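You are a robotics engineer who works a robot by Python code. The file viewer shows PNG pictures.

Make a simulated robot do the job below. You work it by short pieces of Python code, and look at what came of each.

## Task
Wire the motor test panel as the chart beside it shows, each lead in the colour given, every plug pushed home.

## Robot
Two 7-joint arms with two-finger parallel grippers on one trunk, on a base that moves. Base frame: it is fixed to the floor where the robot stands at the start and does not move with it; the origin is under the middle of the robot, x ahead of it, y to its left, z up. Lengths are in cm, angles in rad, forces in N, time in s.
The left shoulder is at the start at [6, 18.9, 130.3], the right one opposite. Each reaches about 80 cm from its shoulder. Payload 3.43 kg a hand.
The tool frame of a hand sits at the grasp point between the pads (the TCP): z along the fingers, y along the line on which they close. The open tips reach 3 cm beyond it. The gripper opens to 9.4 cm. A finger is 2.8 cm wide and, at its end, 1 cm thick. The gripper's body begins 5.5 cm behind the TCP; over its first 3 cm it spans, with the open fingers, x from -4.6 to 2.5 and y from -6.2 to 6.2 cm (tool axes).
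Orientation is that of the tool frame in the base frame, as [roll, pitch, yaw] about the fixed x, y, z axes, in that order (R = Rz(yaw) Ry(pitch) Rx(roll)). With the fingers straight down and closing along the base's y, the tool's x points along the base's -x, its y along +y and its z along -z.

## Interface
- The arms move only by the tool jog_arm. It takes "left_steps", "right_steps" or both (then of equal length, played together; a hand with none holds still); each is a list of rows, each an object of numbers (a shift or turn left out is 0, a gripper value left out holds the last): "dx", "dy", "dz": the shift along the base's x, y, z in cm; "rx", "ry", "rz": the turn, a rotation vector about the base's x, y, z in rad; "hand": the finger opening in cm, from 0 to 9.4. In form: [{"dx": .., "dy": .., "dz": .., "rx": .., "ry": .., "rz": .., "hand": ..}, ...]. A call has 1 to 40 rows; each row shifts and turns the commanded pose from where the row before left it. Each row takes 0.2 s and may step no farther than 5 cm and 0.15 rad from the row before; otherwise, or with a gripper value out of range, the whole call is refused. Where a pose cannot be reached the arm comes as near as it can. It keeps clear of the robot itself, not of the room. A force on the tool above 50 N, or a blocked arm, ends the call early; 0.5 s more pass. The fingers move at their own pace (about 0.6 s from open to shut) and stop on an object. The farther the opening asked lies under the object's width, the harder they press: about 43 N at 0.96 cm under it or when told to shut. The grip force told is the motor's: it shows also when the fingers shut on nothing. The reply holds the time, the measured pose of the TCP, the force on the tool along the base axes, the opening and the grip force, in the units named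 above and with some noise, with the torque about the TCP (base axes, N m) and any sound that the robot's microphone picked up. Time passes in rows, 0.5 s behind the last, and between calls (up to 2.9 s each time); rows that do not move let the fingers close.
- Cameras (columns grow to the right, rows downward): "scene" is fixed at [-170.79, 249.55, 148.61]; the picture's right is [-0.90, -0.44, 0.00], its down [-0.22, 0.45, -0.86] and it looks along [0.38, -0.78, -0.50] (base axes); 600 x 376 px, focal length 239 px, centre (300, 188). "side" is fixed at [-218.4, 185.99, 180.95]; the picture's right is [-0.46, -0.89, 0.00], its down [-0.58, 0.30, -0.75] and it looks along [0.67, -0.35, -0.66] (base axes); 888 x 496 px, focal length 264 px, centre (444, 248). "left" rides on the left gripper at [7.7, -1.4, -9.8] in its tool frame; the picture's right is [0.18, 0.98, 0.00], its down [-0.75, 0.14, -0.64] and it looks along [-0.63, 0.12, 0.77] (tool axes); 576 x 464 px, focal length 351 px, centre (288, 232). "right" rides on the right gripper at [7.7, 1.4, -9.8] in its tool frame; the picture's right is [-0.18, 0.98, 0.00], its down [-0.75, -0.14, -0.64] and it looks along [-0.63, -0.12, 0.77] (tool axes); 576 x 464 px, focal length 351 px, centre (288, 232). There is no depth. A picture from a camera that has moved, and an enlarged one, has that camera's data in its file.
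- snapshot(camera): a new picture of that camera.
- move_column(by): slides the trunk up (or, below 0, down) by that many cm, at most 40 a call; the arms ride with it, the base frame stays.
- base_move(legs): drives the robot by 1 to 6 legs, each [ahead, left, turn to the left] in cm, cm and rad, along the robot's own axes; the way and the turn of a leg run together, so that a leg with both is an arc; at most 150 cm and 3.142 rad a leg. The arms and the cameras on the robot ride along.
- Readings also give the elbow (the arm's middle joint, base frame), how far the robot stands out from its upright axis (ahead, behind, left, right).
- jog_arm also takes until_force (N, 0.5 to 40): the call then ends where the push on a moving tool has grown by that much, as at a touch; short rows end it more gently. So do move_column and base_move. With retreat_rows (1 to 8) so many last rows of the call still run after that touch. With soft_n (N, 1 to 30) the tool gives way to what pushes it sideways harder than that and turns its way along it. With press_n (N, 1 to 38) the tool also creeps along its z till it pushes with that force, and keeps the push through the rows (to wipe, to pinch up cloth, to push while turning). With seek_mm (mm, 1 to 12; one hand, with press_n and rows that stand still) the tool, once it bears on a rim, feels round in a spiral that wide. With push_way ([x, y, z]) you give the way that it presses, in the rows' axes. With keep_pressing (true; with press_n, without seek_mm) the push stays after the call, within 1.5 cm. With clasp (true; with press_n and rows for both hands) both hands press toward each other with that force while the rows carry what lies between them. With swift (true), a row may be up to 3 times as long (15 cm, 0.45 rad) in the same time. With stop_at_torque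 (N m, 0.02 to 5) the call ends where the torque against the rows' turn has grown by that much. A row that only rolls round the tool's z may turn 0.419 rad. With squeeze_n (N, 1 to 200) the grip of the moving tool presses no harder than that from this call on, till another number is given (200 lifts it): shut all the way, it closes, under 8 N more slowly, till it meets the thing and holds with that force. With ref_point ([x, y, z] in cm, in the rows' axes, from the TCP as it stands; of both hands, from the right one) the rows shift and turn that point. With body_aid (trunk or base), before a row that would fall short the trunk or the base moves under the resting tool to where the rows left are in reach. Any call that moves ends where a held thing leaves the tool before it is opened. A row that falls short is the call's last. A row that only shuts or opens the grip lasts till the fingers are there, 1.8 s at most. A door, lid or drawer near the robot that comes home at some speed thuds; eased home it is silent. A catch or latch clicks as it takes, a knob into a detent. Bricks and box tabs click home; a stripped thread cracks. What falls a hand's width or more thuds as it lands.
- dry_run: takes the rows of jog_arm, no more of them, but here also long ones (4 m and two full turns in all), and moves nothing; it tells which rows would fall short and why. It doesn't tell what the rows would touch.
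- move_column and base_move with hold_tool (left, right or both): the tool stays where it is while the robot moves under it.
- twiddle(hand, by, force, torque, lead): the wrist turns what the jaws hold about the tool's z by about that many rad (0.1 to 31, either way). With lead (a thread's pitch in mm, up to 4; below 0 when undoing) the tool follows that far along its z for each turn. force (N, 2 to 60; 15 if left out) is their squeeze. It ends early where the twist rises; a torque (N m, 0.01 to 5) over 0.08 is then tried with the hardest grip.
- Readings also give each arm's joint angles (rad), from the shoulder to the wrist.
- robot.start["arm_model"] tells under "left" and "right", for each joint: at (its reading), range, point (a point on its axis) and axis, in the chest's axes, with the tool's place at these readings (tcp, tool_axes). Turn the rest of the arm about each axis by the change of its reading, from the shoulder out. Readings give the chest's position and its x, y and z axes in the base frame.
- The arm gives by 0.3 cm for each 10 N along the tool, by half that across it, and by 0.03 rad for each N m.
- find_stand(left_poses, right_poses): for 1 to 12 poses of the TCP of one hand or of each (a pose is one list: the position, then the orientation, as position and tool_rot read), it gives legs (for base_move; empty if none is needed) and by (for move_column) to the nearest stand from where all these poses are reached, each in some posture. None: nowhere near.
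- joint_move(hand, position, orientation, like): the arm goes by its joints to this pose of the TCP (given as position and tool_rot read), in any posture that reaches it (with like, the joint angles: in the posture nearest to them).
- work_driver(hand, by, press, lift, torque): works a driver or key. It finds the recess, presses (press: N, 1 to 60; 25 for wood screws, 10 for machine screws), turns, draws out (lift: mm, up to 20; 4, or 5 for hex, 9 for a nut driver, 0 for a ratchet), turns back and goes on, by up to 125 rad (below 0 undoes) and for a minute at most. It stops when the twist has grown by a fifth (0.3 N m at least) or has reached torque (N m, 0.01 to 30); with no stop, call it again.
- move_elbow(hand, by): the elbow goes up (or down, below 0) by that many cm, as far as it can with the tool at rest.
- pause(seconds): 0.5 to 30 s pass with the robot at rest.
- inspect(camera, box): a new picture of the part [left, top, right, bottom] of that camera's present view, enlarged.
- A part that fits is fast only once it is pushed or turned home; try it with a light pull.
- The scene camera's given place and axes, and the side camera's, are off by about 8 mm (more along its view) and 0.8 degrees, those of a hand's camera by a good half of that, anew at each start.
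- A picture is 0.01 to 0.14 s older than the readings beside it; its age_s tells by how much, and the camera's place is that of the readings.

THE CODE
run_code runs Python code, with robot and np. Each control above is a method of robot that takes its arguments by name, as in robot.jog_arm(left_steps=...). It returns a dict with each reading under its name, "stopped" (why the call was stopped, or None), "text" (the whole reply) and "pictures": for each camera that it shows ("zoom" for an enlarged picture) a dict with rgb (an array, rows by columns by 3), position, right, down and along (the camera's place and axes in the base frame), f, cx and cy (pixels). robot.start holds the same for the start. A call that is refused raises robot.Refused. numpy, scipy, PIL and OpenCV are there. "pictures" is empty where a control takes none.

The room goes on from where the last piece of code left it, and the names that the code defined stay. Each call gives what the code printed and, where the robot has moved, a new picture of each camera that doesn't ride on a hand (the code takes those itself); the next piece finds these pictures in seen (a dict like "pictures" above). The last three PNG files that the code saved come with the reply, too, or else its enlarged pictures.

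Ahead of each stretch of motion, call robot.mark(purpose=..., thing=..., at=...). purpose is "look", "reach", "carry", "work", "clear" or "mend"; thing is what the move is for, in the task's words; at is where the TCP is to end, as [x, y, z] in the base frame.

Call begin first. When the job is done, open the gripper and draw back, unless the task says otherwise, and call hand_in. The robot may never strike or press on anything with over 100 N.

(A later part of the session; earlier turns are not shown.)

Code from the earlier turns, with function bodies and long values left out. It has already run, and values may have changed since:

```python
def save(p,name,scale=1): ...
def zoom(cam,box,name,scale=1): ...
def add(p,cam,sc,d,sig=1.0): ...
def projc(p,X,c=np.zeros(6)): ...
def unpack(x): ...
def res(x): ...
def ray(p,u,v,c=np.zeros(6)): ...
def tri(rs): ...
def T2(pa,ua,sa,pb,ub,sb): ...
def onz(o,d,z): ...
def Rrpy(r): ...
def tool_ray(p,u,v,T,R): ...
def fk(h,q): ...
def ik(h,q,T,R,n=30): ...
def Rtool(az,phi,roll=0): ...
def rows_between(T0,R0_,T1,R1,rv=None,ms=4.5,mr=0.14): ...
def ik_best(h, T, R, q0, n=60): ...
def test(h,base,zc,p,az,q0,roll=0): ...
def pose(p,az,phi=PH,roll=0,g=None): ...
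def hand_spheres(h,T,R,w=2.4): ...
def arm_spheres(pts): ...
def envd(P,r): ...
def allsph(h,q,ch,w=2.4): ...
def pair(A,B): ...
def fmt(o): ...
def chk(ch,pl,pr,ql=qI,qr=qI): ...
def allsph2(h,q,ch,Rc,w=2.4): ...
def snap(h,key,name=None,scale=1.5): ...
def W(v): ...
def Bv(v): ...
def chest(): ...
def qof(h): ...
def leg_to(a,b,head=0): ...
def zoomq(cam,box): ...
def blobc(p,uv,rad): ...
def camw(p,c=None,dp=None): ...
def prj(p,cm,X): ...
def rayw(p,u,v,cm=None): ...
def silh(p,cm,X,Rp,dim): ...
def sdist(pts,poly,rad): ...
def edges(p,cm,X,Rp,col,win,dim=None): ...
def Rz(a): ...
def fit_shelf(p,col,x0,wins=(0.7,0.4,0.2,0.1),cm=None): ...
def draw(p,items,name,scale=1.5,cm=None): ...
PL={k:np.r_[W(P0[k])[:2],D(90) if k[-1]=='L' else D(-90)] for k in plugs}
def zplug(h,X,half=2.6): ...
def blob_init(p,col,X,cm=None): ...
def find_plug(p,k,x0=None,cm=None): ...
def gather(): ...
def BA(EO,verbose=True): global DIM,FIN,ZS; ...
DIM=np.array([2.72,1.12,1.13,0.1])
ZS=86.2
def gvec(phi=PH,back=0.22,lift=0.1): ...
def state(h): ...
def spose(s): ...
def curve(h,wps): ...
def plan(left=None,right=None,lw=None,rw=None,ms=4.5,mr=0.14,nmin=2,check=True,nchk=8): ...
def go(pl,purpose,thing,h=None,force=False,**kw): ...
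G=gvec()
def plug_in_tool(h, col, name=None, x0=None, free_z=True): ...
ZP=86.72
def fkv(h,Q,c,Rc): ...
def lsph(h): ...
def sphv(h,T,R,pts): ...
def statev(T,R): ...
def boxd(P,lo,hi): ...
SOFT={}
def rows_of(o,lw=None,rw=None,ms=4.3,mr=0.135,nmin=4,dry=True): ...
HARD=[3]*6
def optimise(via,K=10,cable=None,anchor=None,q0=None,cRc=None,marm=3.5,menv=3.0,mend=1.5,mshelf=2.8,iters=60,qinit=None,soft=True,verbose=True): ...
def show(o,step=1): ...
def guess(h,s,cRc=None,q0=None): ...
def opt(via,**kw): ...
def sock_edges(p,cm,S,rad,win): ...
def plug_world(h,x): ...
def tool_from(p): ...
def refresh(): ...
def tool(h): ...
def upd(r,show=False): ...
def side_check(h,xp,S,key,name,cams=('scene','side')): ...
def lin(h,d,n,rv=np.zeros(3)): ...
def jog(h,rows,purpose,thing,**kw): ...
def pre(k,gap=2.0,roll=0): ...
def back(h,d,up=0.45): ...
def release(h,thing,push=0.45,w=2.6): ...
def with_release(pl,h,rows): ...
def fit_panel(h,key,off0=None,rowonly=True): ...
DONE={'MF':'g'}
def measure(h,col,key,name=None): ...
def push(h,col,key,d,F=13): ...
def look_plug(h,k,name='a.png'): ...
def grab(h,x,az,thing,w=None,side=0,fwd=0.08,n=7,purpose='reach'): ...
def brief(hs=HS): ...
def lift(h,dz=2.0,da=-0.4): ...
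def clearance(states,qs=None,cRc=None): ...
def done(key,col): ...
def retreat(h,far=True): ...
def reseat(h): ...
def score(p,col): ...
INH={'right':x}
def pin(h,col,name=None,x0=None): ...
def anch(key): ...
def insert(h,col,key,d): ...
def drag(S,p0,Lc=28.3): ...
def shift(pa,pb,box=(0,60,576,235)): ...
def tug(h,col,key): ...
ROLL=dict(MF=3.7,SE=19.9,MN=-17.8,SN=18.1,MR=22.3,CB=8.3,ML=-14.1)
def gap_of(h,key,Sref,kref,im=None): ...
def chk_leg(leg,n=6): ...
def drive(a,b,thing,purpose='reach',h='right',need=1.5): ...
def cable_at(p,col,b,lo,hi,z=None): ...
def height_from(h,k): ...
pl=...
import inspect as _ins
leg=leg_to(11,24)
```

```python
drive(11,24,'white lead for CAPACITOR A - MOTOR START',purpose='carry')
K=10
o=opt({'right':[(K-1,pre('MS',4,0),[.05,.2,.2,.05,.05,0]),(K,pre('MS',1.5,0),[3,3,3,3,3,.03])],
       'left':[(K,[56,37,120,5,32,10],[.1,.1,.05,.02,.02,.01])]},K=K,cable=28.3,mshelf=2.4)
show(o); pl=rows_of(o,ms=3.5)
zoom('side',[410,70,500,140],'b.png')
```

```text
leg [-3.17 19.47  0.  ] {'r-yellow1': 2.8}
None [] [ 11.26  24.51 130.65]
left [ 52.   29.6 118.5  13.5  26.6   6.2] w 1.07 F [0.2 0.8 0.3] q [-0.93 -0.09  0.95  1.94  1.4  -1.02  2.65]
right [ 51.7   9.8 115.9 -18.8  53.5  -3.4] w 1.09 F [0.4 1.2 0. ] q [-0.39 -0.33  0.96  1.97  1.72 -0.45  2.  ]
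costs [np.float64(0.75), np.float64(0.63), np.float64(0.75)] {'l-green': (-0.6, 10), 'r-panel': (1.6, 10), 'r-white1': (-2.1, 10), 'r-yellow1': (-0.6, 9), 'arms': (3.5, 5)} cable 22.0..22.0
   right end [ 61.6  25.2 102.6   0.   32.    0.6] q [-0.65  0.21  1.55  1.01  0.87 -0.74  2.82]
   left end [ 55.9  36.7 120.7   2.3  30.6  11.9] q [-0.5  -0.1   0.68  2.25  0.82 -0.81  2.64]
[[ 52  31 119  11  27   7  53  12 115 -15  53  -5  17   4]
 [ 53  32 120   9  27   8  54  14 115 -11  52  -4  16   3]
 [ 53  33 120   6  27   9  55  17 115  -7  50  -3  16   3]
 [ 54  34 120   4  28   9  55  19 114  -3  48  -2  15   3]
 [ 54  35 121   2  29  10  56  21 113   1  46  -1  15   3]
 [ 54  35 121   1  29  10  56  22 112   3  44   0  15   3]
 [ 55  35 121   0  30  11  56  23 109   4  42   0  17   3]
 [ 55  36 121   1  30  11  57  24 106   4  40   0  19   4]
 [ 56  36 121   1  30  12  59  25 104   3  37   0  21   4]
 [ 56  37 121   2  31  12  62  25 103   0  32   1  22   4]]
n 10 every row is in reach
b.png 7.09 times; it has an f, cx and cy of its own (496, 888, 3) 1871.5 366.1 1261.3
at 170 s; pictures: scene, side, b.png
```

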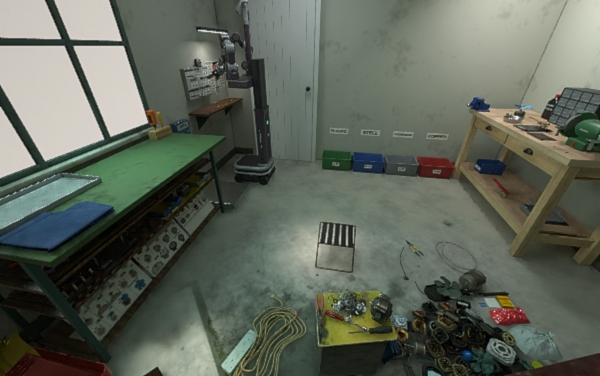

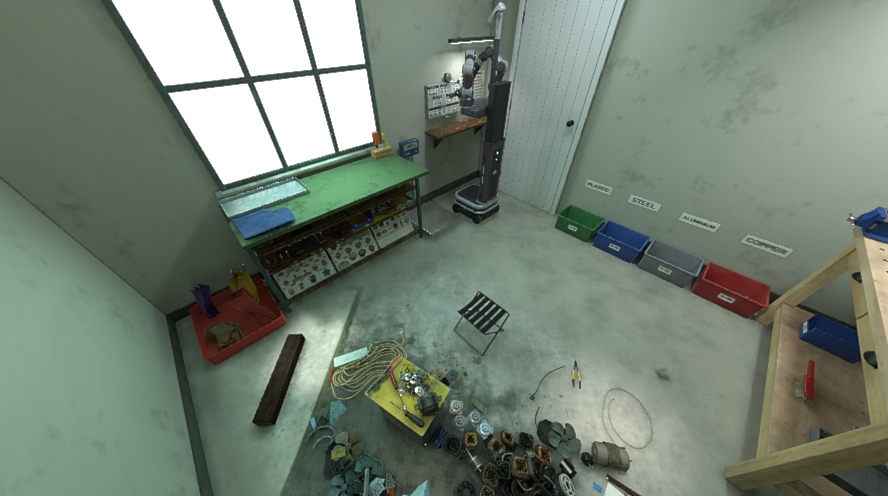

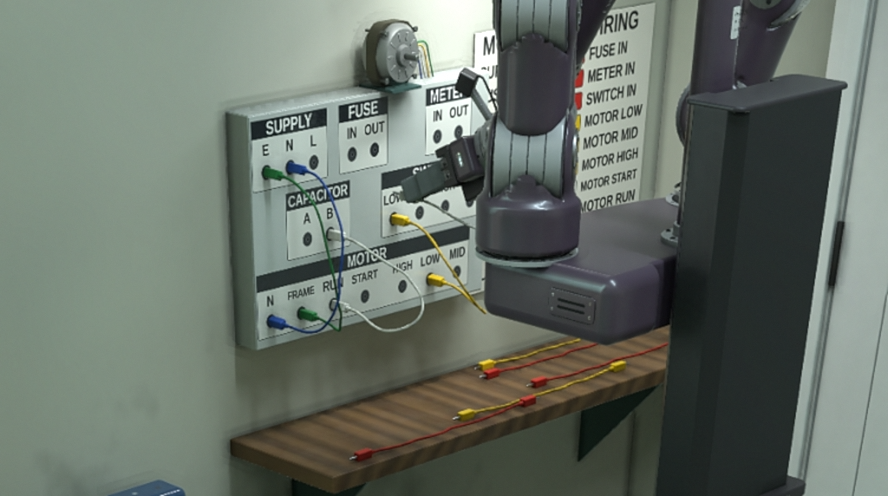

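```python
r=go(pl,'carry','white plug to MOTOR START','right')
S,tip,xp,d=measure('right','w','MS','a.png')
snap('right','t','b.png',1.5)
zoom('scene',[170,56,236,122],'c.png')
```

```text
left [ 55.8  36.6 120.9   2.1  30.5  12. ] w 1.07 F [ 0.7  0.3 -0.4] q [-0.5  -0.12  0.72  2.22  0.82 -0.82  2.64]
right [ 61.6  24.6 102.4   0.2  32.2   0.6] w 1.09 F [ 0.1 -0.4 -0.5] q [-0.65  0.26  1.49  1.06  0.83 -0.76  2.87]
panel off [-0.14  0.15  0.37] sd [0.01 0.   0.01] rot [-0.12 -0.07  0.11] [('MS', 40, 0.005), ('MH', 40, 0.005)]
pin shift from body fit: lat 0.03 ax -0.03 contrast 5.47 3.92
in hand [0. 0. 0.] [0. 0. 0.] socket-tip [1.86 0.4  0.25]
c.png 5.70 times; it has an f, cx and cy of its own (376, 600, 3) 1362.6 852.6 752.0
at 174 s; pictures: scene, side, a.png, b.png, c.png
```

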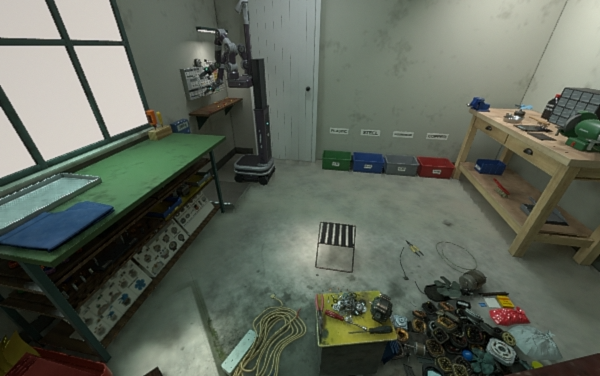

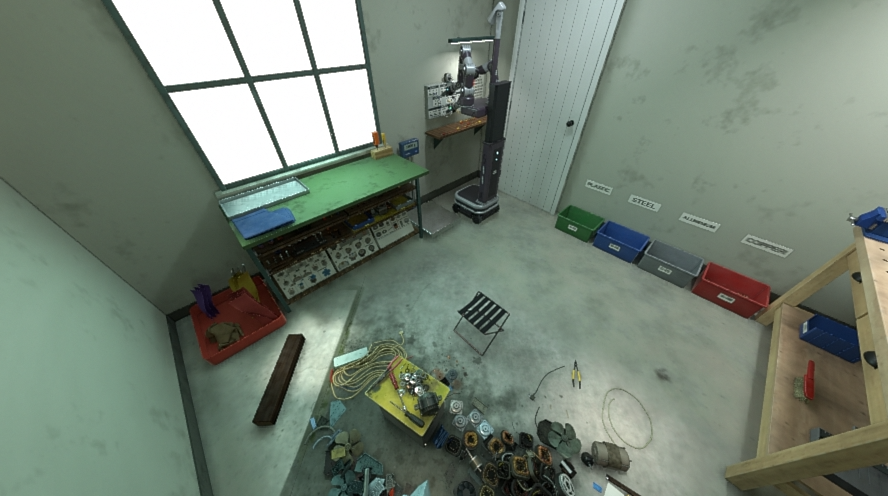

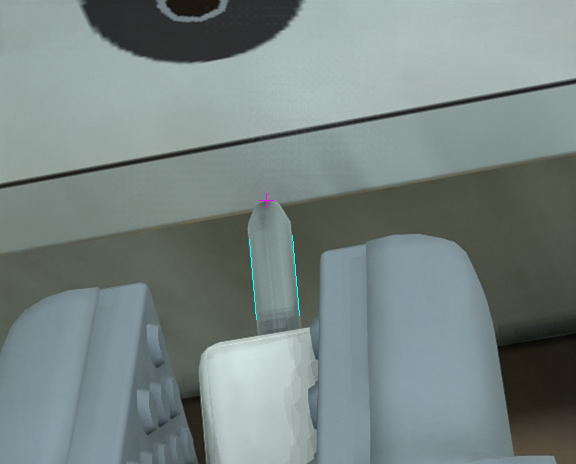

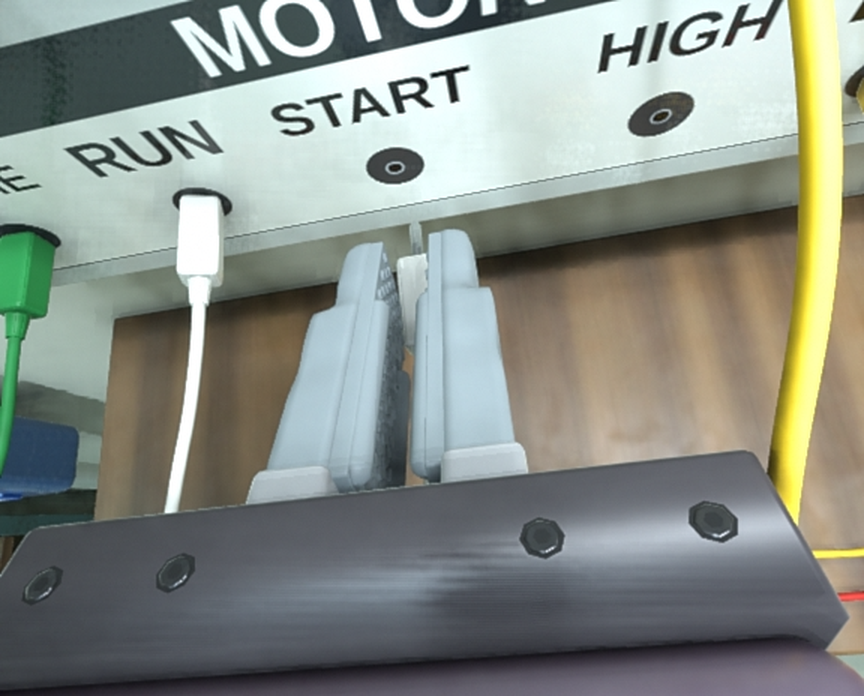

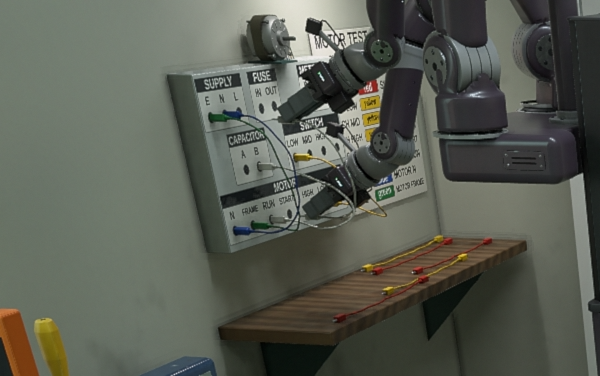

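```python
ok=insert('right','w','MS',d); print(ok)
snap('right','t','b.png',1.5)
```

```text
>> heard: snap
  >> stopped in row 17 (right hand): the force on the tool changed by as much as was asked; the commanded pose now lies on the row's line, as far along as the tool got
right [ 64.72  25.13 102.78  -0.14  32.34   0.34] w 1.09 F [-5.2 -3.9  2.7] M [-0.05  0.07 -0.07]
went in 1.3 snap True
  >> stopped in row 6 (right hand): the force on the tool changed by as much as was asked; the commanded pose now lies on the row's line, as far along as the tool got
right [ 64.61  25.18 102.79  -0.38  32.37   0.3 ] w 1.09 F [ 1.2 -2.4  0.8] M [-0.04 -0.01 -0.06]
held True
True
at 179 s; pictures: scene, side, b.png
```

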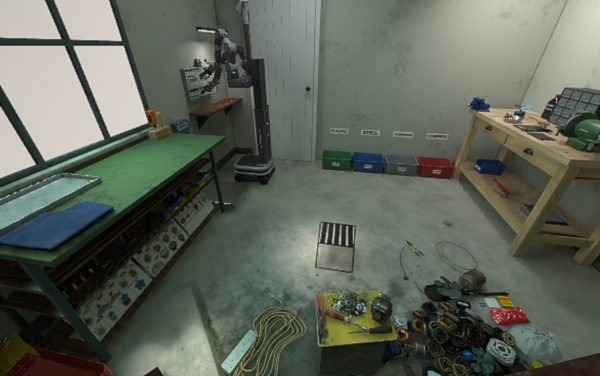

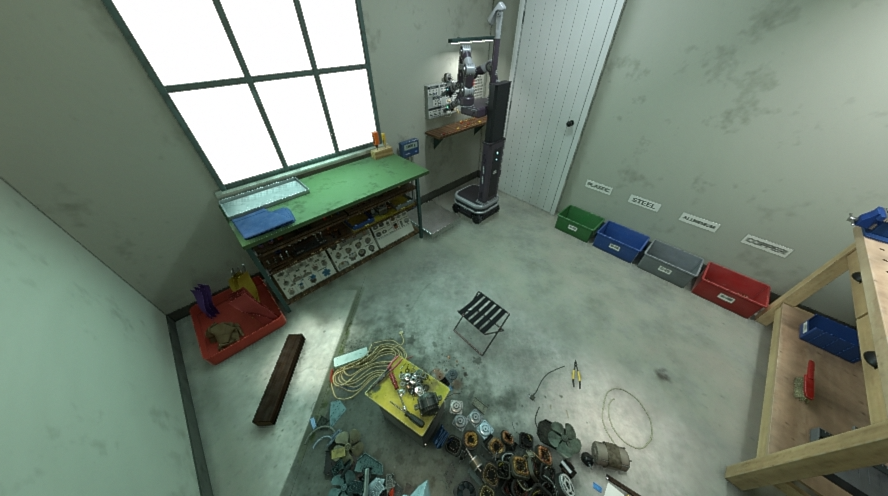

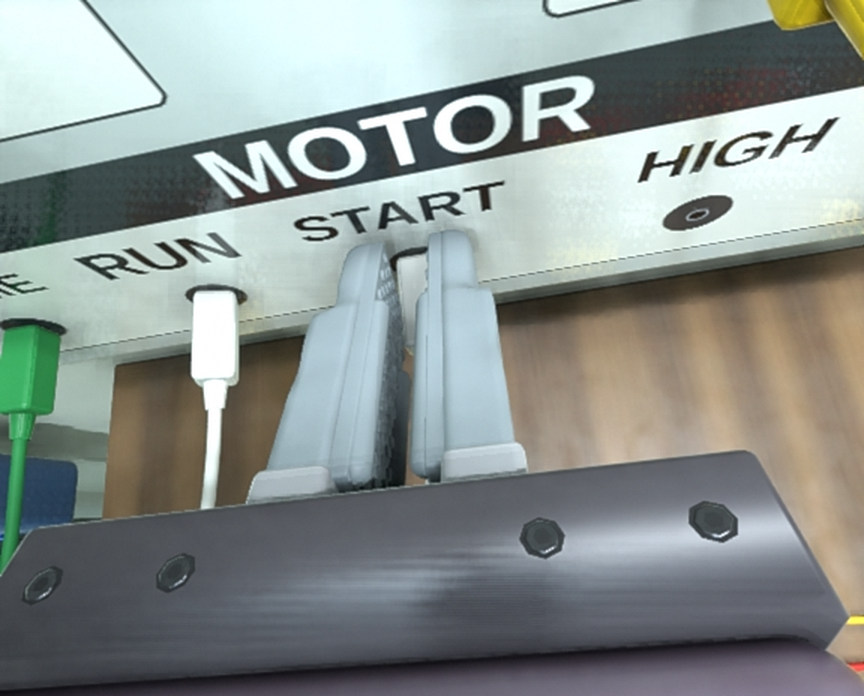

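```python
ROLL['MS']=0
print(HARD)
for az in(-90,-80,-74,-70):
    print(az); clearance({'right':[50.4,4.5,ZP,az,32,0],'left':[50.3,40.6,ZP,-az,32,0]},{'right':guess('right',[50.4,4.5,ZP,az,32,0]),'left':guess('left',[50.3,40.6,ZP,-az,32,0])})
for ro in (0,10,20,25,30):
    print(ro); clearance({'left':pre('CA',-1.4,ro),'right':[50.4,5.2,ZP+2.6,-74,32,0]},{'right':guess('right',[50.4,4.5,ZP,-74,32,0])})
zoom('side',[410,70,500,140],'b.png'); snap('left','t','a.png',1.5)
```

```text
[3, 3, 3, 3, 3, 3]
-90
   left [-0.59  1.28  0.89  0.57  2.3  -1.25  2.8 ] 0.0 {'shelf': 0.0, 'white1': -0.5, 'yellow1': -2.7}
   right [-0.5   1.21  1.02  0.56  2.23 -1.21  2.81] 0.0 {'shelf': 0.0, 'white1': -0.2, 'yellow1': -1.1}
   arms -7.0
-80
   left [-0.63  1.18  1.07  0.56  2.17 -1.18  2.82] 0.0 {'shelf': 0.0, 'white1': 0.7, 'yellow1': -0.8}
   right [-0.54  1.12  1.17  0.58  2.08 -1.13  2.85] 0.0 {'shelf': 0.0, 'white1': 0.9, 'yellow1': -0.0}
   arms -7.2
-74
   left [-0.66  1.12  1.16  0.58  2.09 -1.13  2.85] 0.0 {'shelf': 0.0, 'white1': 1.4, 'yellow1': 1.2}
   right [-0.56  1.07  1.24  0.61  1.98 -1.09  2.89] 0.0 {'shelf': 0.0, 'white1': 2.6, 'yellow1': 0.6}
   arms -7.6
-70
   left [-0.67  1.09  1.21  0.59  2.02 -1.11  2.87] 0.0 {'shelf': 0.0, 'white1': 1.9, 'yellow1': 2.5}
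   right [-0.57  1.04  1.27  0.64  1.91 -1.07  2.93] 0.0 {'shelf': 0.0, 'yellow1': 1.1}
   arms -8.4
0
   left [-0.23 -0.04  1.25  1.55  0.33 -0.64  3.  ] 0.01 {'panel': -1.3, 'pCB': 1.7, 'green': -3.7, 'white1': 1.5}
   right [-0.58  0.95  1.26  0.7   2.   -1.1   2.89] 0.0 {'shelf': 2.6, 'white1': 2.1, 'yellow1': 0.2}
   arms 8.1
10
   left [-0.31  0.19  0.93  1.76  0.51 -0.78  2.79] 0.0 {'panel': -1.3, 'pCB': 1.2, 'green': -3.1, 'white1': 0.8}
   right [-0.58  0.95  1.26  0.7   2.   -1.1   2.89] 0.0 {'shelf': 2.6, 'white1': 2.1, 'yellow1': 0.2}
   arms 6.0
20
   left [-0.38  0.24  0.91  1.73  0.7  -0.84  2.54] 0.0 {'panel': -1.3, 'pCB': 0.8, 'green': -2.4, 'white1': 0.1}
   right [-0.58  0.95  1.26  0.7   2.   -1.1   2.89] 0.0 {'shelf': 2.6, 'white1': 2.1, 'yellow1': 0.2}
   arms 3.8
25
   left [-0.41  0.27  0.89  1.72  0.78 -0.87  2.43] 0.0 {'panel': -1.3, 'pCB': 0.6, 'green': -2.0, 'white1': -0.3}
   right [-0.58  0.95  1.26  0.7   2.   -1.1   2.89] 0.0 {'shelf': 2.6, 'white1': 2.1, 'yellow1': 0.2}
   arms 2.7
30
   left [-0.44  0.3   0.88  1.71  0.86 -0.92  2.33] 0.0 {'panel': -1.3, 'pCB': 0.4, 'green': -1.6, 'white1': -0.7}
   right [-0.58  0.95  1.26  0.7   2.   -1.1   2.89] 0.0 {'shelf': 2.6, 'white1': 2.1, 'yellow1': 0.2}
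   arms 1.7
b.png 7.09 times; it has an f, cx and cy of its own (496, 888, 3) 1871.5 366.1 1261.3
at 179 s; pictures: b.png, a.png
```

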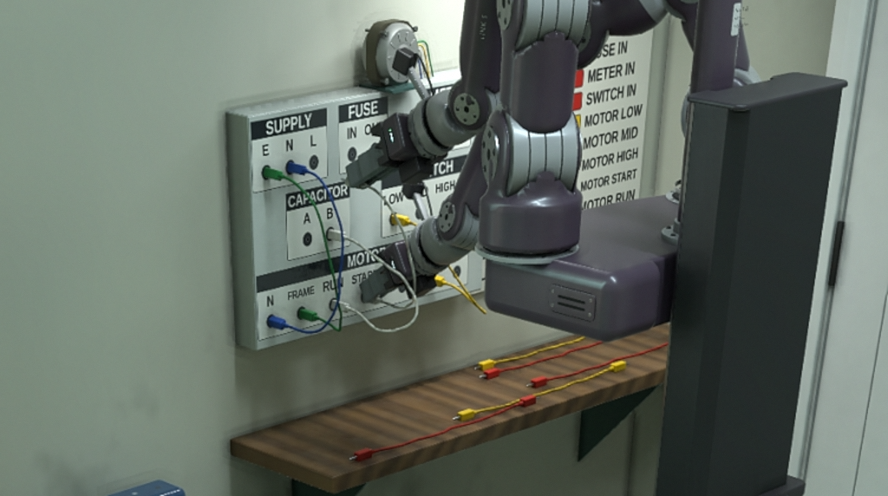

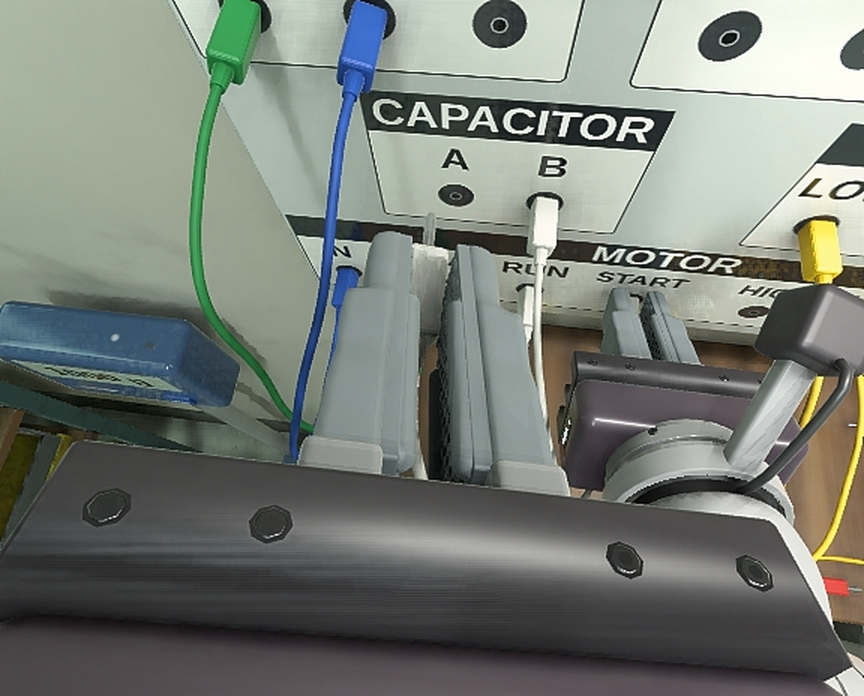

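```python
K=14
SOFT['white2']=([48,25,100.5],[66,33,112])
o=opt({'right':retreat('right',False)+[(4,[56,21,111,-5,42,0],[.1,.15,.15,.01,.01,.01]),(K-1,[49.8,6.5,ZP+6,-72,34,0],[.1,.1,.1,.03,.03,.03]),(K,[50.2,5.2,ZP+2.6,-74,32,0],HARD)],
       'left':[(4,state('left'),[.1,.1,.1,.03,.03,.02]),(9,[57,35.2,116,14,32,20],[.1,.2,.1,.04,.03,.03]),(K-2,[59.3,36.0,113,11,32,20],[.1,.3,.3,.06,.05,.03]),(K,pre('CA',1.5,20),[3,3,3,3,3,.05])]},K=K,cable=24,anchor=('left',anch('MS')),mshelf=2.4)
show(o); pl=rows_of(o,ms=3.8)
```

```text
costs [np.float64(2.5), np.float64(2.81), np.float64(2.83)] {'l-panel': (1.6, 14), 'l-pCB': (1.7, 14), 'l-green': (-1.4, 14), 'l-white1': (0.2, 14), 'l-white2': (0.7, 14), 'r-panel': (0.9, 1), 'r-shelf': (2.6, 14), 'r-pMS': (0.8, 1), 'r-white1': (-1.9, 1), 'r-yellow1': (-0.6, 13), 'r-white2': (-4.9, 1), 'arms': (3.5, 12)} cable 23.0..15.2
   right end [ 50.2   5.2  89.3 -74.   32.   -0. ] q [-0.58  0.9   1.43  0.51  2.03 -1.13  2.82]
   left end [ 61.6  36.7 112.3   0.   32.   18.1] q [-0.42  0.23  0.85  1.89  0.67 -0.91  2.65]
[[ 56  36 121   0  32  11  62  25 105   0  32   0  23   3]
 [ 56  35 121  -1  32  11  59  24 106  -1  34   1  23   4]
 [ 56  35 121  -2  33  10  57  23 108  -3  35   1  23   4]
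 [ 56  35 121  -2  34  10  55  22 110  -5  37   1  22   4]
 [ 56  35 120  -2  34  10  52  22 109  -7  40   2  22   3]
 [ 57  35 119  -2  35   9  50  22 108 -10  43   2  21   3]
 [ 57  35 118  -1  34  10  48  21 106 -15  46   2  20   3]
 [ 57  35 117   0  34  10  47  19 104 -21  49   1  19   3]
 [ 57  35 116   1  33  11  47  16 102 -28  50   0  18   4]
 [ 57  35 115   1  32  12  47  13  99 -36  50  -1  17   3]
 [ 58  35 114   1  31  13  48  11  97 -44  49  -2  16   3]
 [ 59  36 113   2  31  14  48   8  95 -54  45  -3  16   3]
 [ 60  36 113   1  31  16  49   7  92 -64  39  -2  15   3]
 [ 62  37 112   0  32  18  50   5  89 -74  32   0  15   5]]
n 17 every row is in reach
at 179 s; pictures: scene, side
```

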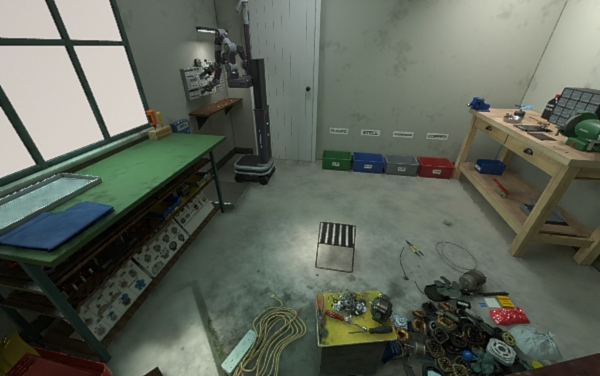

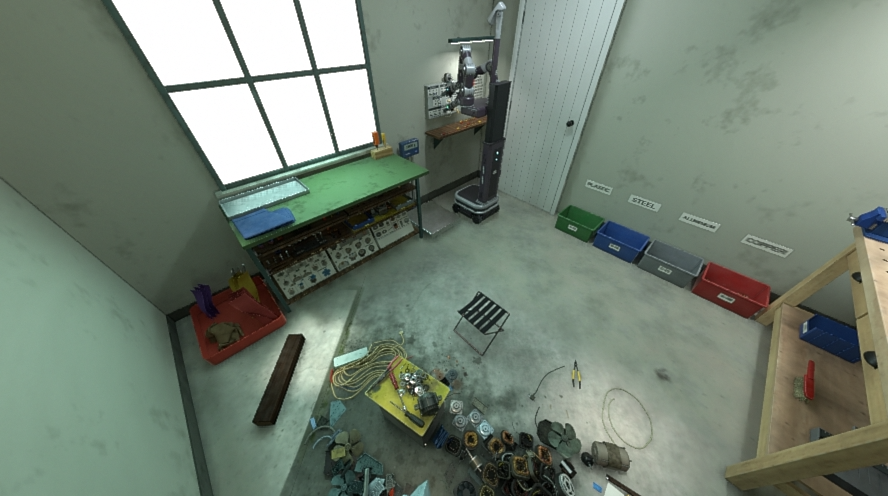

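```python
pl=with_release(pl,'right',release('right','white plug in MOTOR START',0.2))
r=go(pl,'carry','white plug to CAPACITOR A','left')
S,tip,xp,d=measure('left','w','CA','a.png')
snap('left','t','b.png',1.5)
zoom('scene',[170,56,236,122],'c.png')
```

```text
left [ 61.5  36.9 112.3   0.2  32.   18.3] w 1.07 F [-0.5  0.  -0.1] q [-0.41  0.24  0.85  1.89  0.67 -0.92  2.66]
right [ 50.5   5.3  89.3 -73.7  31.6   0.2] w 2.57 F [ 0.6 -0.3  0.4] q [-0.58  1.    1.15  0.81  1.97 -1.08  2.95]
panel off [-0.39  0.37  0.39] sd [0.05 0.01 0.06] rot [0.   0.02 0.02] [('CA', 40, 0.003)]
pin shift from body fit: lat 0.01 ax 0.05 contrast 6.04 3.83
in hand [0.3 0.  0. ] [0. 0. 0.] socket-tip [ 1.31 -0.14  0.03]
c.png 5.70 times; it has an f, cx and cy of its own (376, 600, 3) 1362.6 852.6 752.0
at 184 s; pictures: scene, side, a.png, b.png, c.png
```

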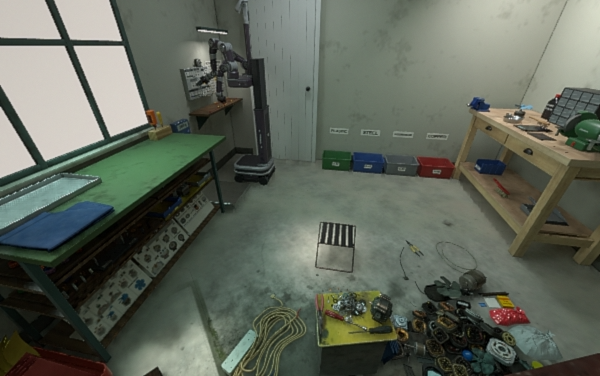

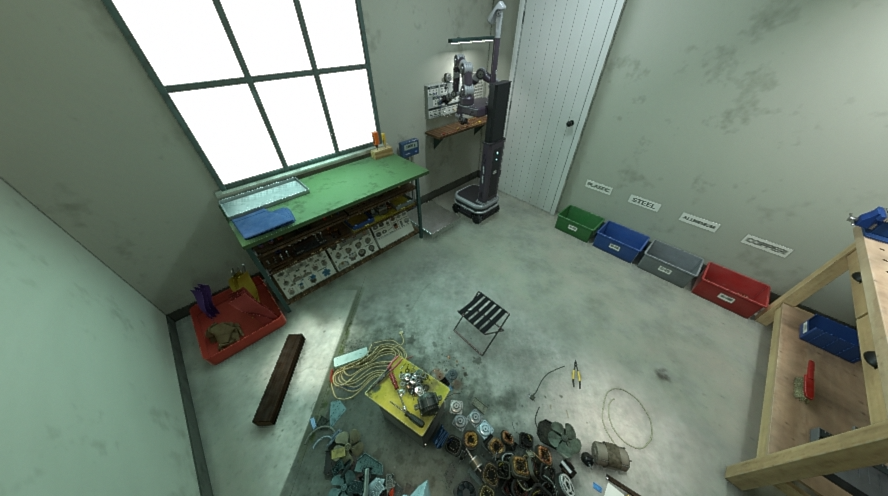

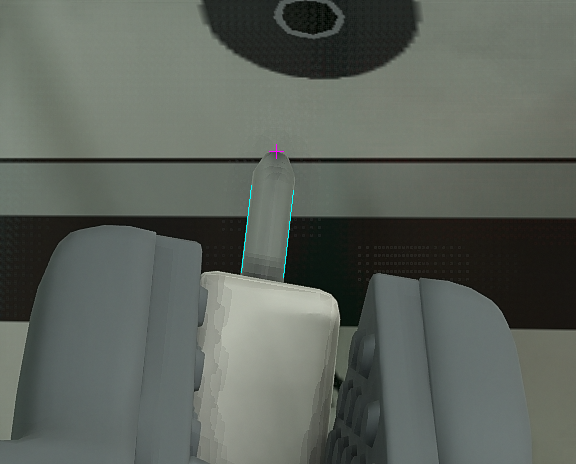

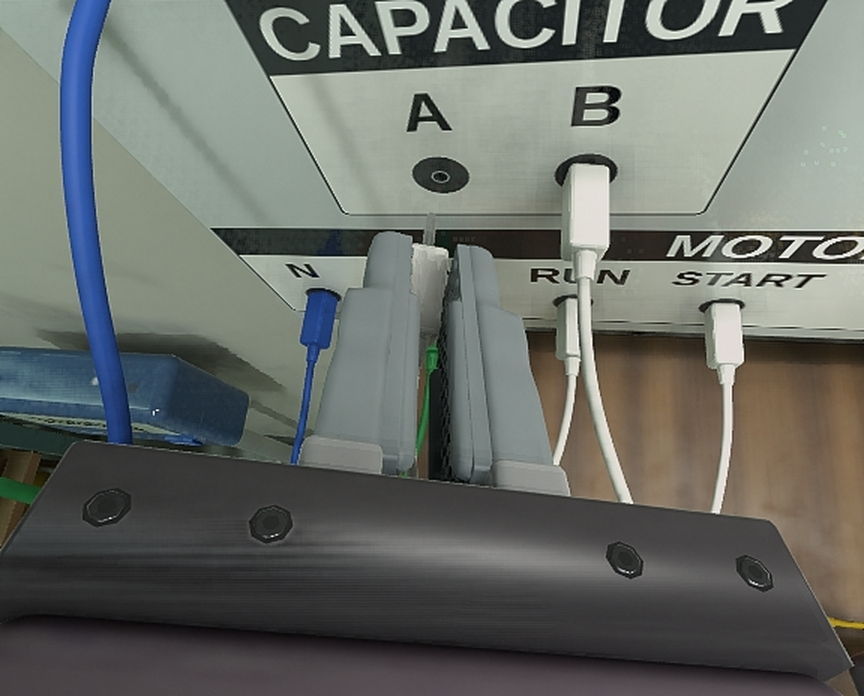

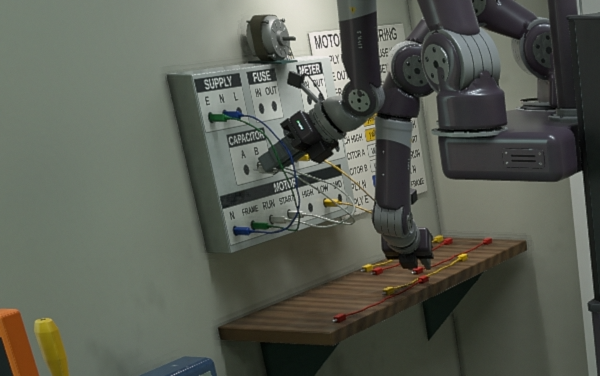

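```python
ok=insert('left','w','CA',d); print(ok); ROLL['CA']=18
snap('left','t','b.png',1.5)
x=look_plug('right','rAR')
snap('right','t','c.png',1.5)
```

```text
>> heard: snap
  >> stopped in row 19 (left hand): the force on the tool changed by as much as was asked; the commanded pose now lies on the row's line, as far along as the tool got
left [ 64.47  36.71 112.1    0.28  32.61  18.38] w 1.07 F [-4.8  1.4  0.4] M [0.05 0.14 0.09]
went in 1.68 snap True
  >> stopped in row 5 (left hand): the force on the tool changed by as much as was asked; the commanded pose now lies on the row's line, as far along as the tool got
left [ 64.39  36.7  112.16   0.05  32.29  18.01] w 1.07 F [ 1.3  2.1 -3.4] M [0.03 0.14 0.08]
held True
True
rAR [50.3   4.55] -89.8 28 0.002
at 190 s; pictures: scene, side, b.png, a.png, c.png
```

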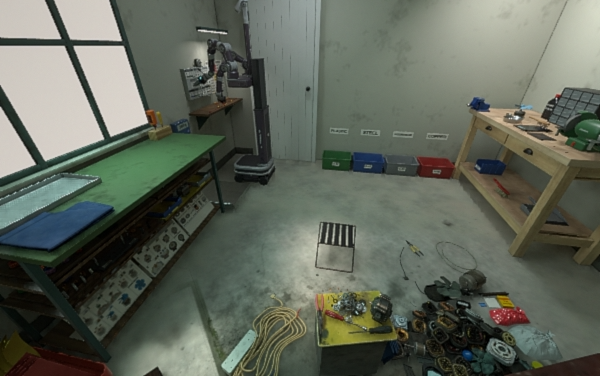

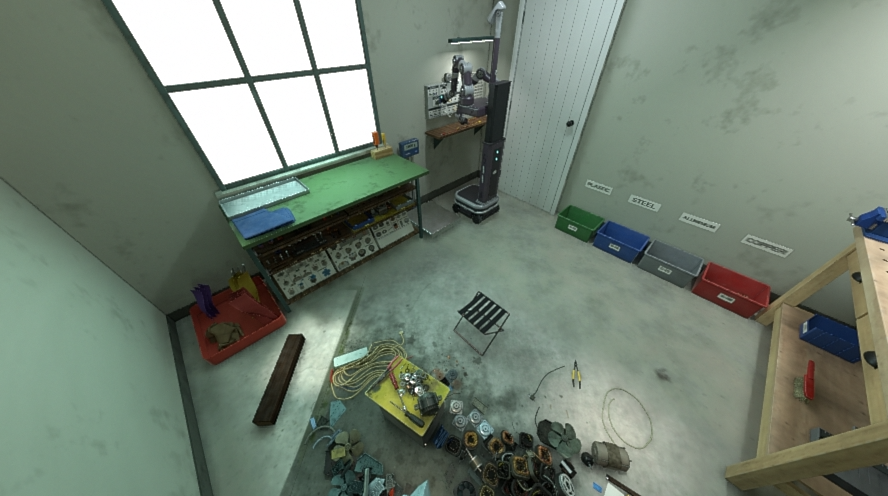

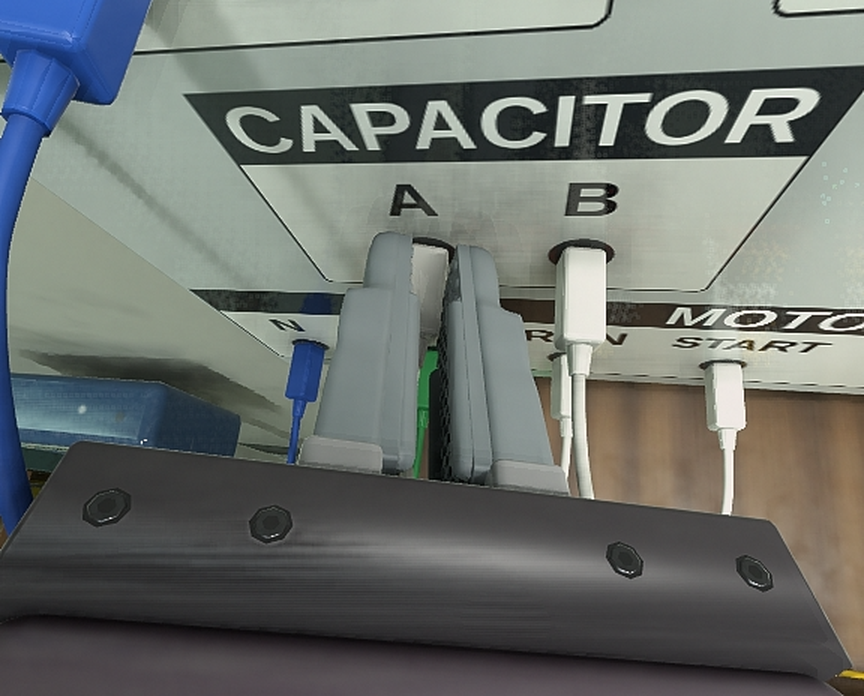

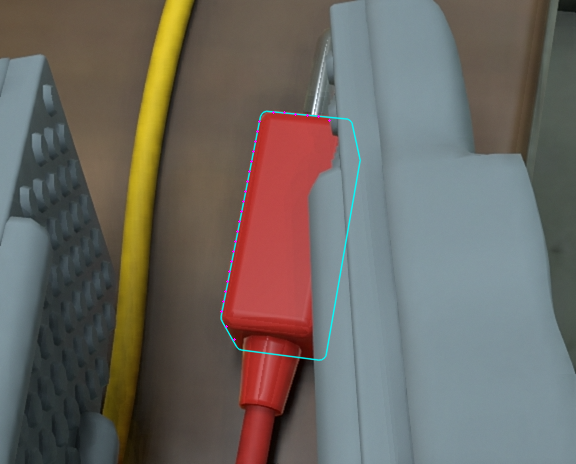

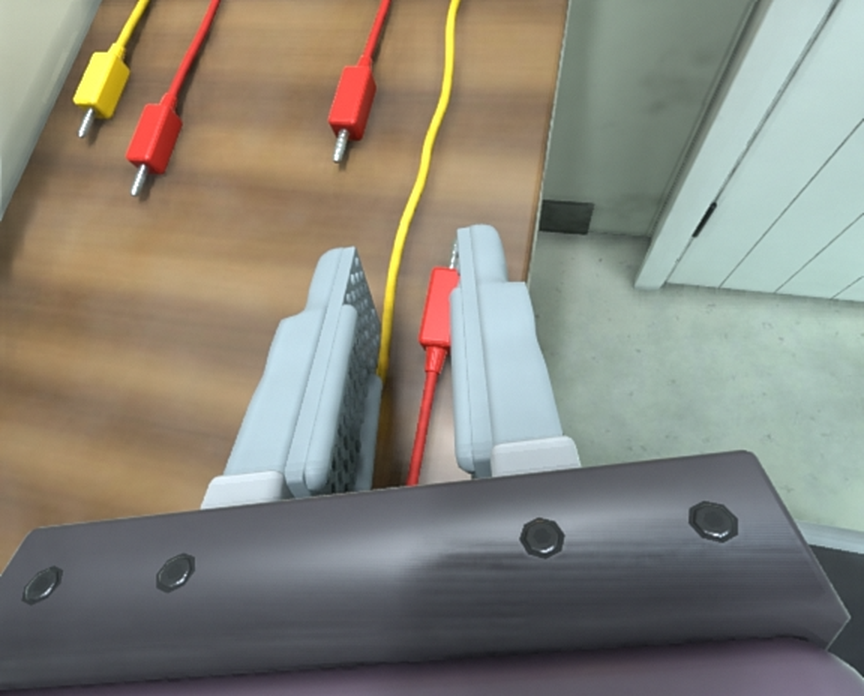

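```python
print(DIM,G)
p=zplug('right',np.r_[51.3,4.5,ZP],3.5); cm=camw(p); im=p['rgb'].astype(float)
m=(im[...,0]>120)&(im[...,1]>100)&(im[...,2]<0.45*im[...,1])
for v in range(20,440,50):
    u=np.nonzero(m[v])[0]
    if len(u)>5:
        o_,d_=rayw(p,u.mean()+.5,v+.5,cm); X=o_+d_*(ZS+0.15-o_[2])/d_[2]; print(v,len(u),X.round(2))
```

```text
(p, col, b, lo, hi, z=None)
[2.73 1.13 1.16 0.09] [-0.81  0.    2.88]
20 25 [52.52  1.5  86.35]
70 26 [52.54  2.23 86.35]
120 25 [52.53  2.95 86.35]
170 24 [52.5   3.65 86.35]
220 23 [52.44  4.33 86.35]
270 20 [52.37  5.   86.35]
at 190 s; pictures: 578_zoom.png
```

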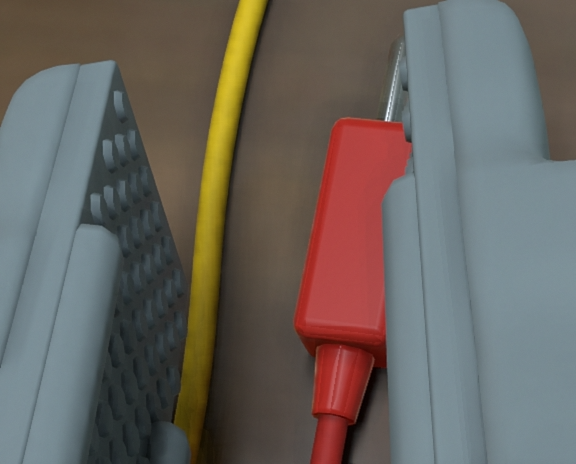

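```python
ok=grab('right',PL['rAR'],-81,'red lead for SUPPLY L - FUSE IN',w=2.2,side=-0.15,fwd=0.05); print(ok)
x,p,cm=plug_in_tool('right','r','a.png'); print(x[:3],np.degrees(x[3:]))
snap('right','t','c.png',1.5)
```

```text
every row is in reach
  >> stopped in row 7 (right hand): the force on the tool changed by as much as was asked; the commanded pose now lies on the row's line, as far along as the tool got
left [ 64.4  36.7 112.2   0.2  32.3  18. ] w 1.07 F [ 1.6  2.3 -0.6] q [-0.38  0.3   0.81  1.81  0.67 -0.85  2.61]
right [ 50.4   4.2  86.7 -80.8  31.9   0. ] w 2.17 F [-0.7 -0.4  0.3] q [-0.54  1.16  1.05  0.72  2.07 -1.11  2.92]
touch z 86.66 -> [ 50.27   4.36  86.8  -80.66  31.89  -0.11] w 1.08 grip 43.0
True
[-0.14  0.02  0.05] [ 0.31 -0.87 -0.06]
at 193 s; pictures: scene, side, a.png, c.png
```

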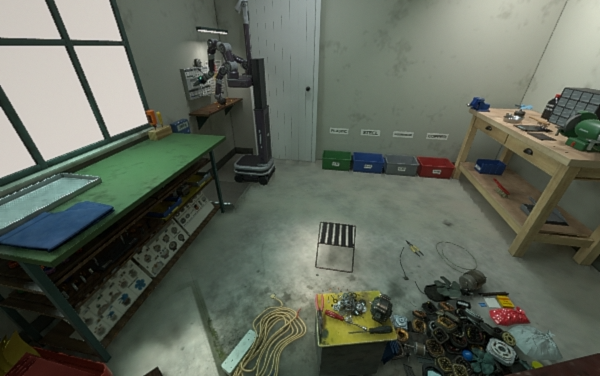

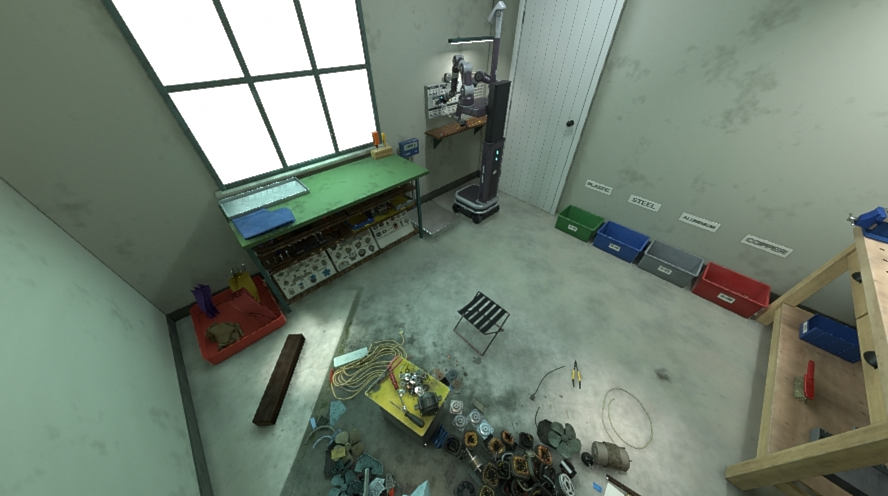

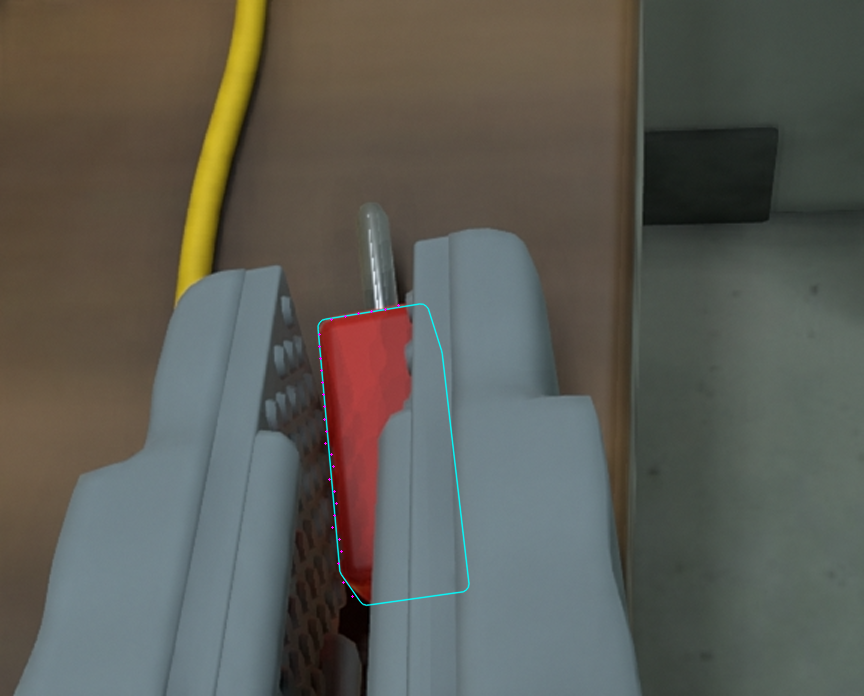

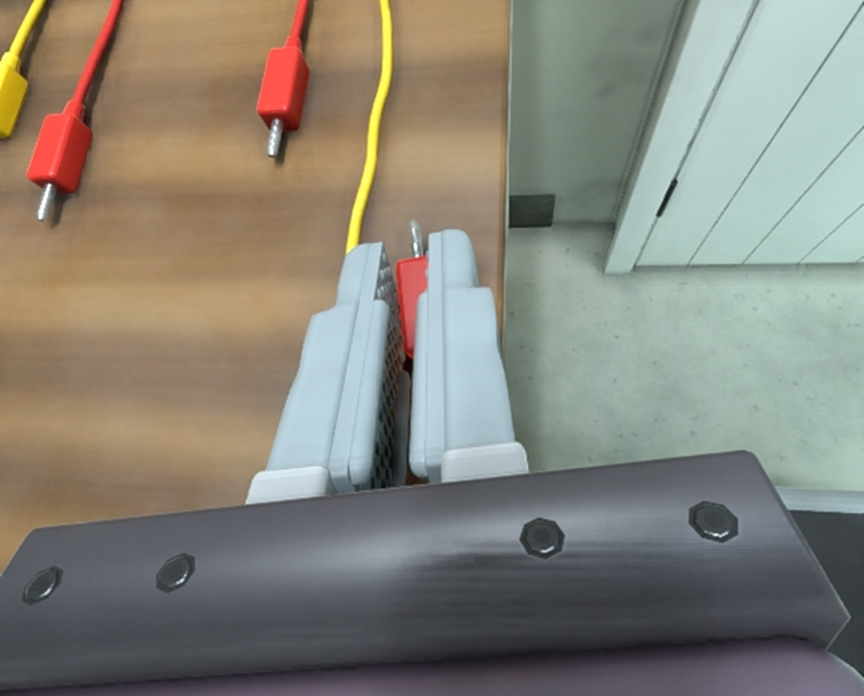

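```python
INH['right']=x.copy()
SOFT['white2']=([49.5,25,100.5],[66,37,112.5])
K=16
def planL(hov,az,wait):
    return opt({'left':retreat('left',True)+[(K-1,[hov[0]-0.6,hov[1]-2.2,ZP+5,az-2,33,0],[.1,.1,.1,.03,.03,.03]),(K,[hov[0]-0.2,hov[1]-0.7,ZP+2.6,az,32,0],HARD)],
       'right':[lift('right'),(K-5,wait,[.1,.1,.1,.02,.02,.01]),(K,wait,[.3,.3,.3,.05,.05,.03])]},K=K,mshelf=2.4)
o=planL([50.2,37.8],72,[50.5,2.0,92,-86,79,-8]); show(o)
print(drag(o['S']['right'],PL['rAL']))
```

```text
costs [np.float64(4.17), np.float64(2.03), np.float64(1.99)] {'l-panel': (1.5, 1), 'l-shelf': (2.6, 16), 'l-pCB': (2.5, 1), 'l-pCA': (0.6, 1), 'l-green': (-1.2, 1), 'l-white1': (0.7, 14), 'l-yellow1': (1.6, 16), 'l-white2': (-0.3, 15), 'l-chest': (2.5, 7), 'r-shelf': (2.1, 1), 'r-white1': (1.5, 1), 'r-yellow1': (-1.5, 16), 'r-white2': (-0.6, 1), 'arms': (3.5, 3)} 
   left end [50.  37.1 89.3 72.  32.   0. ] q [-0.76  1.05  1.15  0.61  2.16 -1.17  2.82]
   right end [ 50.4   1.9  92.  -79.8  66.1   4.1] q [-0.15  0.35  1.46  1.09  1.93 -0.45  2.72]
[[ 62  37 114   1  32  19  50   4  89 -78  30  -2   4]
 [ 59  36 115   2  32  19  49   4  90 -75  29  -3   4]
 [ 55  36 115   4  33  18  49   3  90 -73  30  -4   3]
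 [ 53  36 115   8  34  17  49   2  90 -72  31  -5   3]
 [ 51  36 115  14  34  16  49   1  90 -70  33  -5   4]
 [ 49  37 114  19  34  15  49   0  90 -69  35  -6   4]
 [ 48  37 112  25  35  14  49   0  90 -68  38  -6   4]
 [ 47  37 110  30  34  13  49   0  90 -67  41  -5   4]
 [ 47  37 108  35  34  13  49   0  90 -66  45  -5   5]
 [ 46  37 105  40  33  12  49   0  91 -66  48  -4   4]
 [ 46  37 103  45  33  10  49   0  91 -66  52  -2   4]
 [ 47  37 100  50  32   9  49   0  91 -67  56  -1   4]
 [ 47  37  97  54  32   7  49   0  91 -69  60   0   3]
 [ 48  36  95  60  31   5  49   0  91 -72  62   2   3]
 [ 49  37  92  66  32   2  50   1  92 -76  64   3   3]
 [ 50  37  89  72  32   0  50   2  92 -80  66   4   4]]
[49.67 34.67  1.57]
at 193 s; pictures: none, as the robot has not moved
```

```python
for wait in ([51.5,0,91,-88,70,-5],[52,-1,91,-88,76,-5],[51.5,1,90.5,-88,65,0]):
    o=opt({'right':[lift('right',1.5,0.2),(8,wait,[.3,.3,.3,.1,.1,.03])]},K=8,mshelf=2.0,soft=False); dr=drag(o['S']['right'],PL['rAL']); print('drag',dr)
    for az in (80,72):
        clearance({'right':o['S']['right'][-1],'left':[dr[0]-0.3,dr[1],ZP,az,32,0]},{'right':o['q']['right'],'left':guess('left',[dr[0],dr[1],ZP,az,32,0])})
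```

```text
costs [np.float64(0.09), np.float64(0.09), np.float64(0.09)] {'r-shelf': (1.5, 1), 'arms': (4.4, 1)} 
   right end [ 51.5   0.   91.  -87.9  68.3  -3.7] q [-0.06  0.57  1.22  1.03  2.34 -0.54  2.33]
drag [50.13 34.68  1.62]
   left [-0.76  1.32  0.85  0.57  2.3  -1.26  2.79] 0.0 {'shelf': 0.0, 'white1': 0.6, 'yellow1': -0.8, 'white2': 0.1}
   right [-0.07  0.67  1.02  1.19  2.26 -0.5   2.42] 0.0 {'shelf': 2.9, 'yellow1': -1.8}
   arms 3.5
   left [-0.79  1.23  1.    0.56  2.2  -1.2   2.81] 0.0 {'shelf': 0.0, 'white1': 1.4, 'yellow1': 1.8, 'white2': 0.9}
   right [-0.07  0.67  1.02  1.19  2.26 -0.5   2.42] 0.0 {'shelf': 2.9, 'yellow1': -1.8}
   arms 5.0
costs [np.float64(0.12), np.float64(0.12), np.float64(0.12)] {'r-shelf': (1.5, 1), 'arms': (4.4, 1)} 
   right end [ 52.   -1.   91.  -87.9  73.8  -3.3] q [ 0.03  0.59  1.15  1.09  2.43 -0.45  2.17]
drag [50.19 33.35  1.63]
   left [-0.78  1.36  0.78  0.59  2.32 -1.28  2.79] 0.0 {'shelf': 0.0, 'white1': 0.7, 'yellow1': -0.9, 'white2': 0.0}
   right [ 0.02  0.75  0.82  1.36  2.27 -0.38  2.35] 0.0 {'shelf': 2.8, 'yellow1': 1.4}
   arms 4.4
   left [-0.82  1.27  0.94  0.56  2.22 -1.22  2.8 ] 0.0 {'shelf': 0.0, 'white1': 1.4, 'yellow1': 1.7, 'white2': 0.9}
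   right [ 0.02  0.75  0.82  1.36  2.27 -0.38  2.35] 0.0 {'shelf': 2.8, 'yellow1': 1.4}
   arms 5.9
costs [np.float64(0.07), np.float64(0.07), np.float64(0.07)] {'r-shelf': (1.5, 1), 'arms': (4.5, 1)} 
   right end [ 51.5   1.   90.5 -87.9  63.7  -1. ] q [-0.14  0.56  1.33  0.93  2.24 -0.59  2.51]
drag [50.08 36.03  1.61]
   left [-0.73  1.28  0.91  0.57  2.27 -1.24  2.8 ] 0.0 {'shelf': 0.0, 'white1': 0.6, 'yellow1': -0.7, 'white2': 0.1}
   right [-0.15  0.63  1.18  1.06  2.18 -0.57  2.58] 0.0 {'shelf': 2.6, 'yellow1': -4.6}
   arms 2.8
   left [-0.77  1.2   1.06  0.56  2.17 -1.18  2.82] 0.0 {'shelf': 0.0, 'white1': 1.5, 'yellow1': 1.9, 'white2': 1.0}
   right [-0.15  0.63  1.18  1.06  2.18 -0.57  2.58] 0.0 {'shelf': 2.6, 'yellow1': -4.6}
   arms 4.2
at 193 s; pictures: none, as the robot has not moved
```

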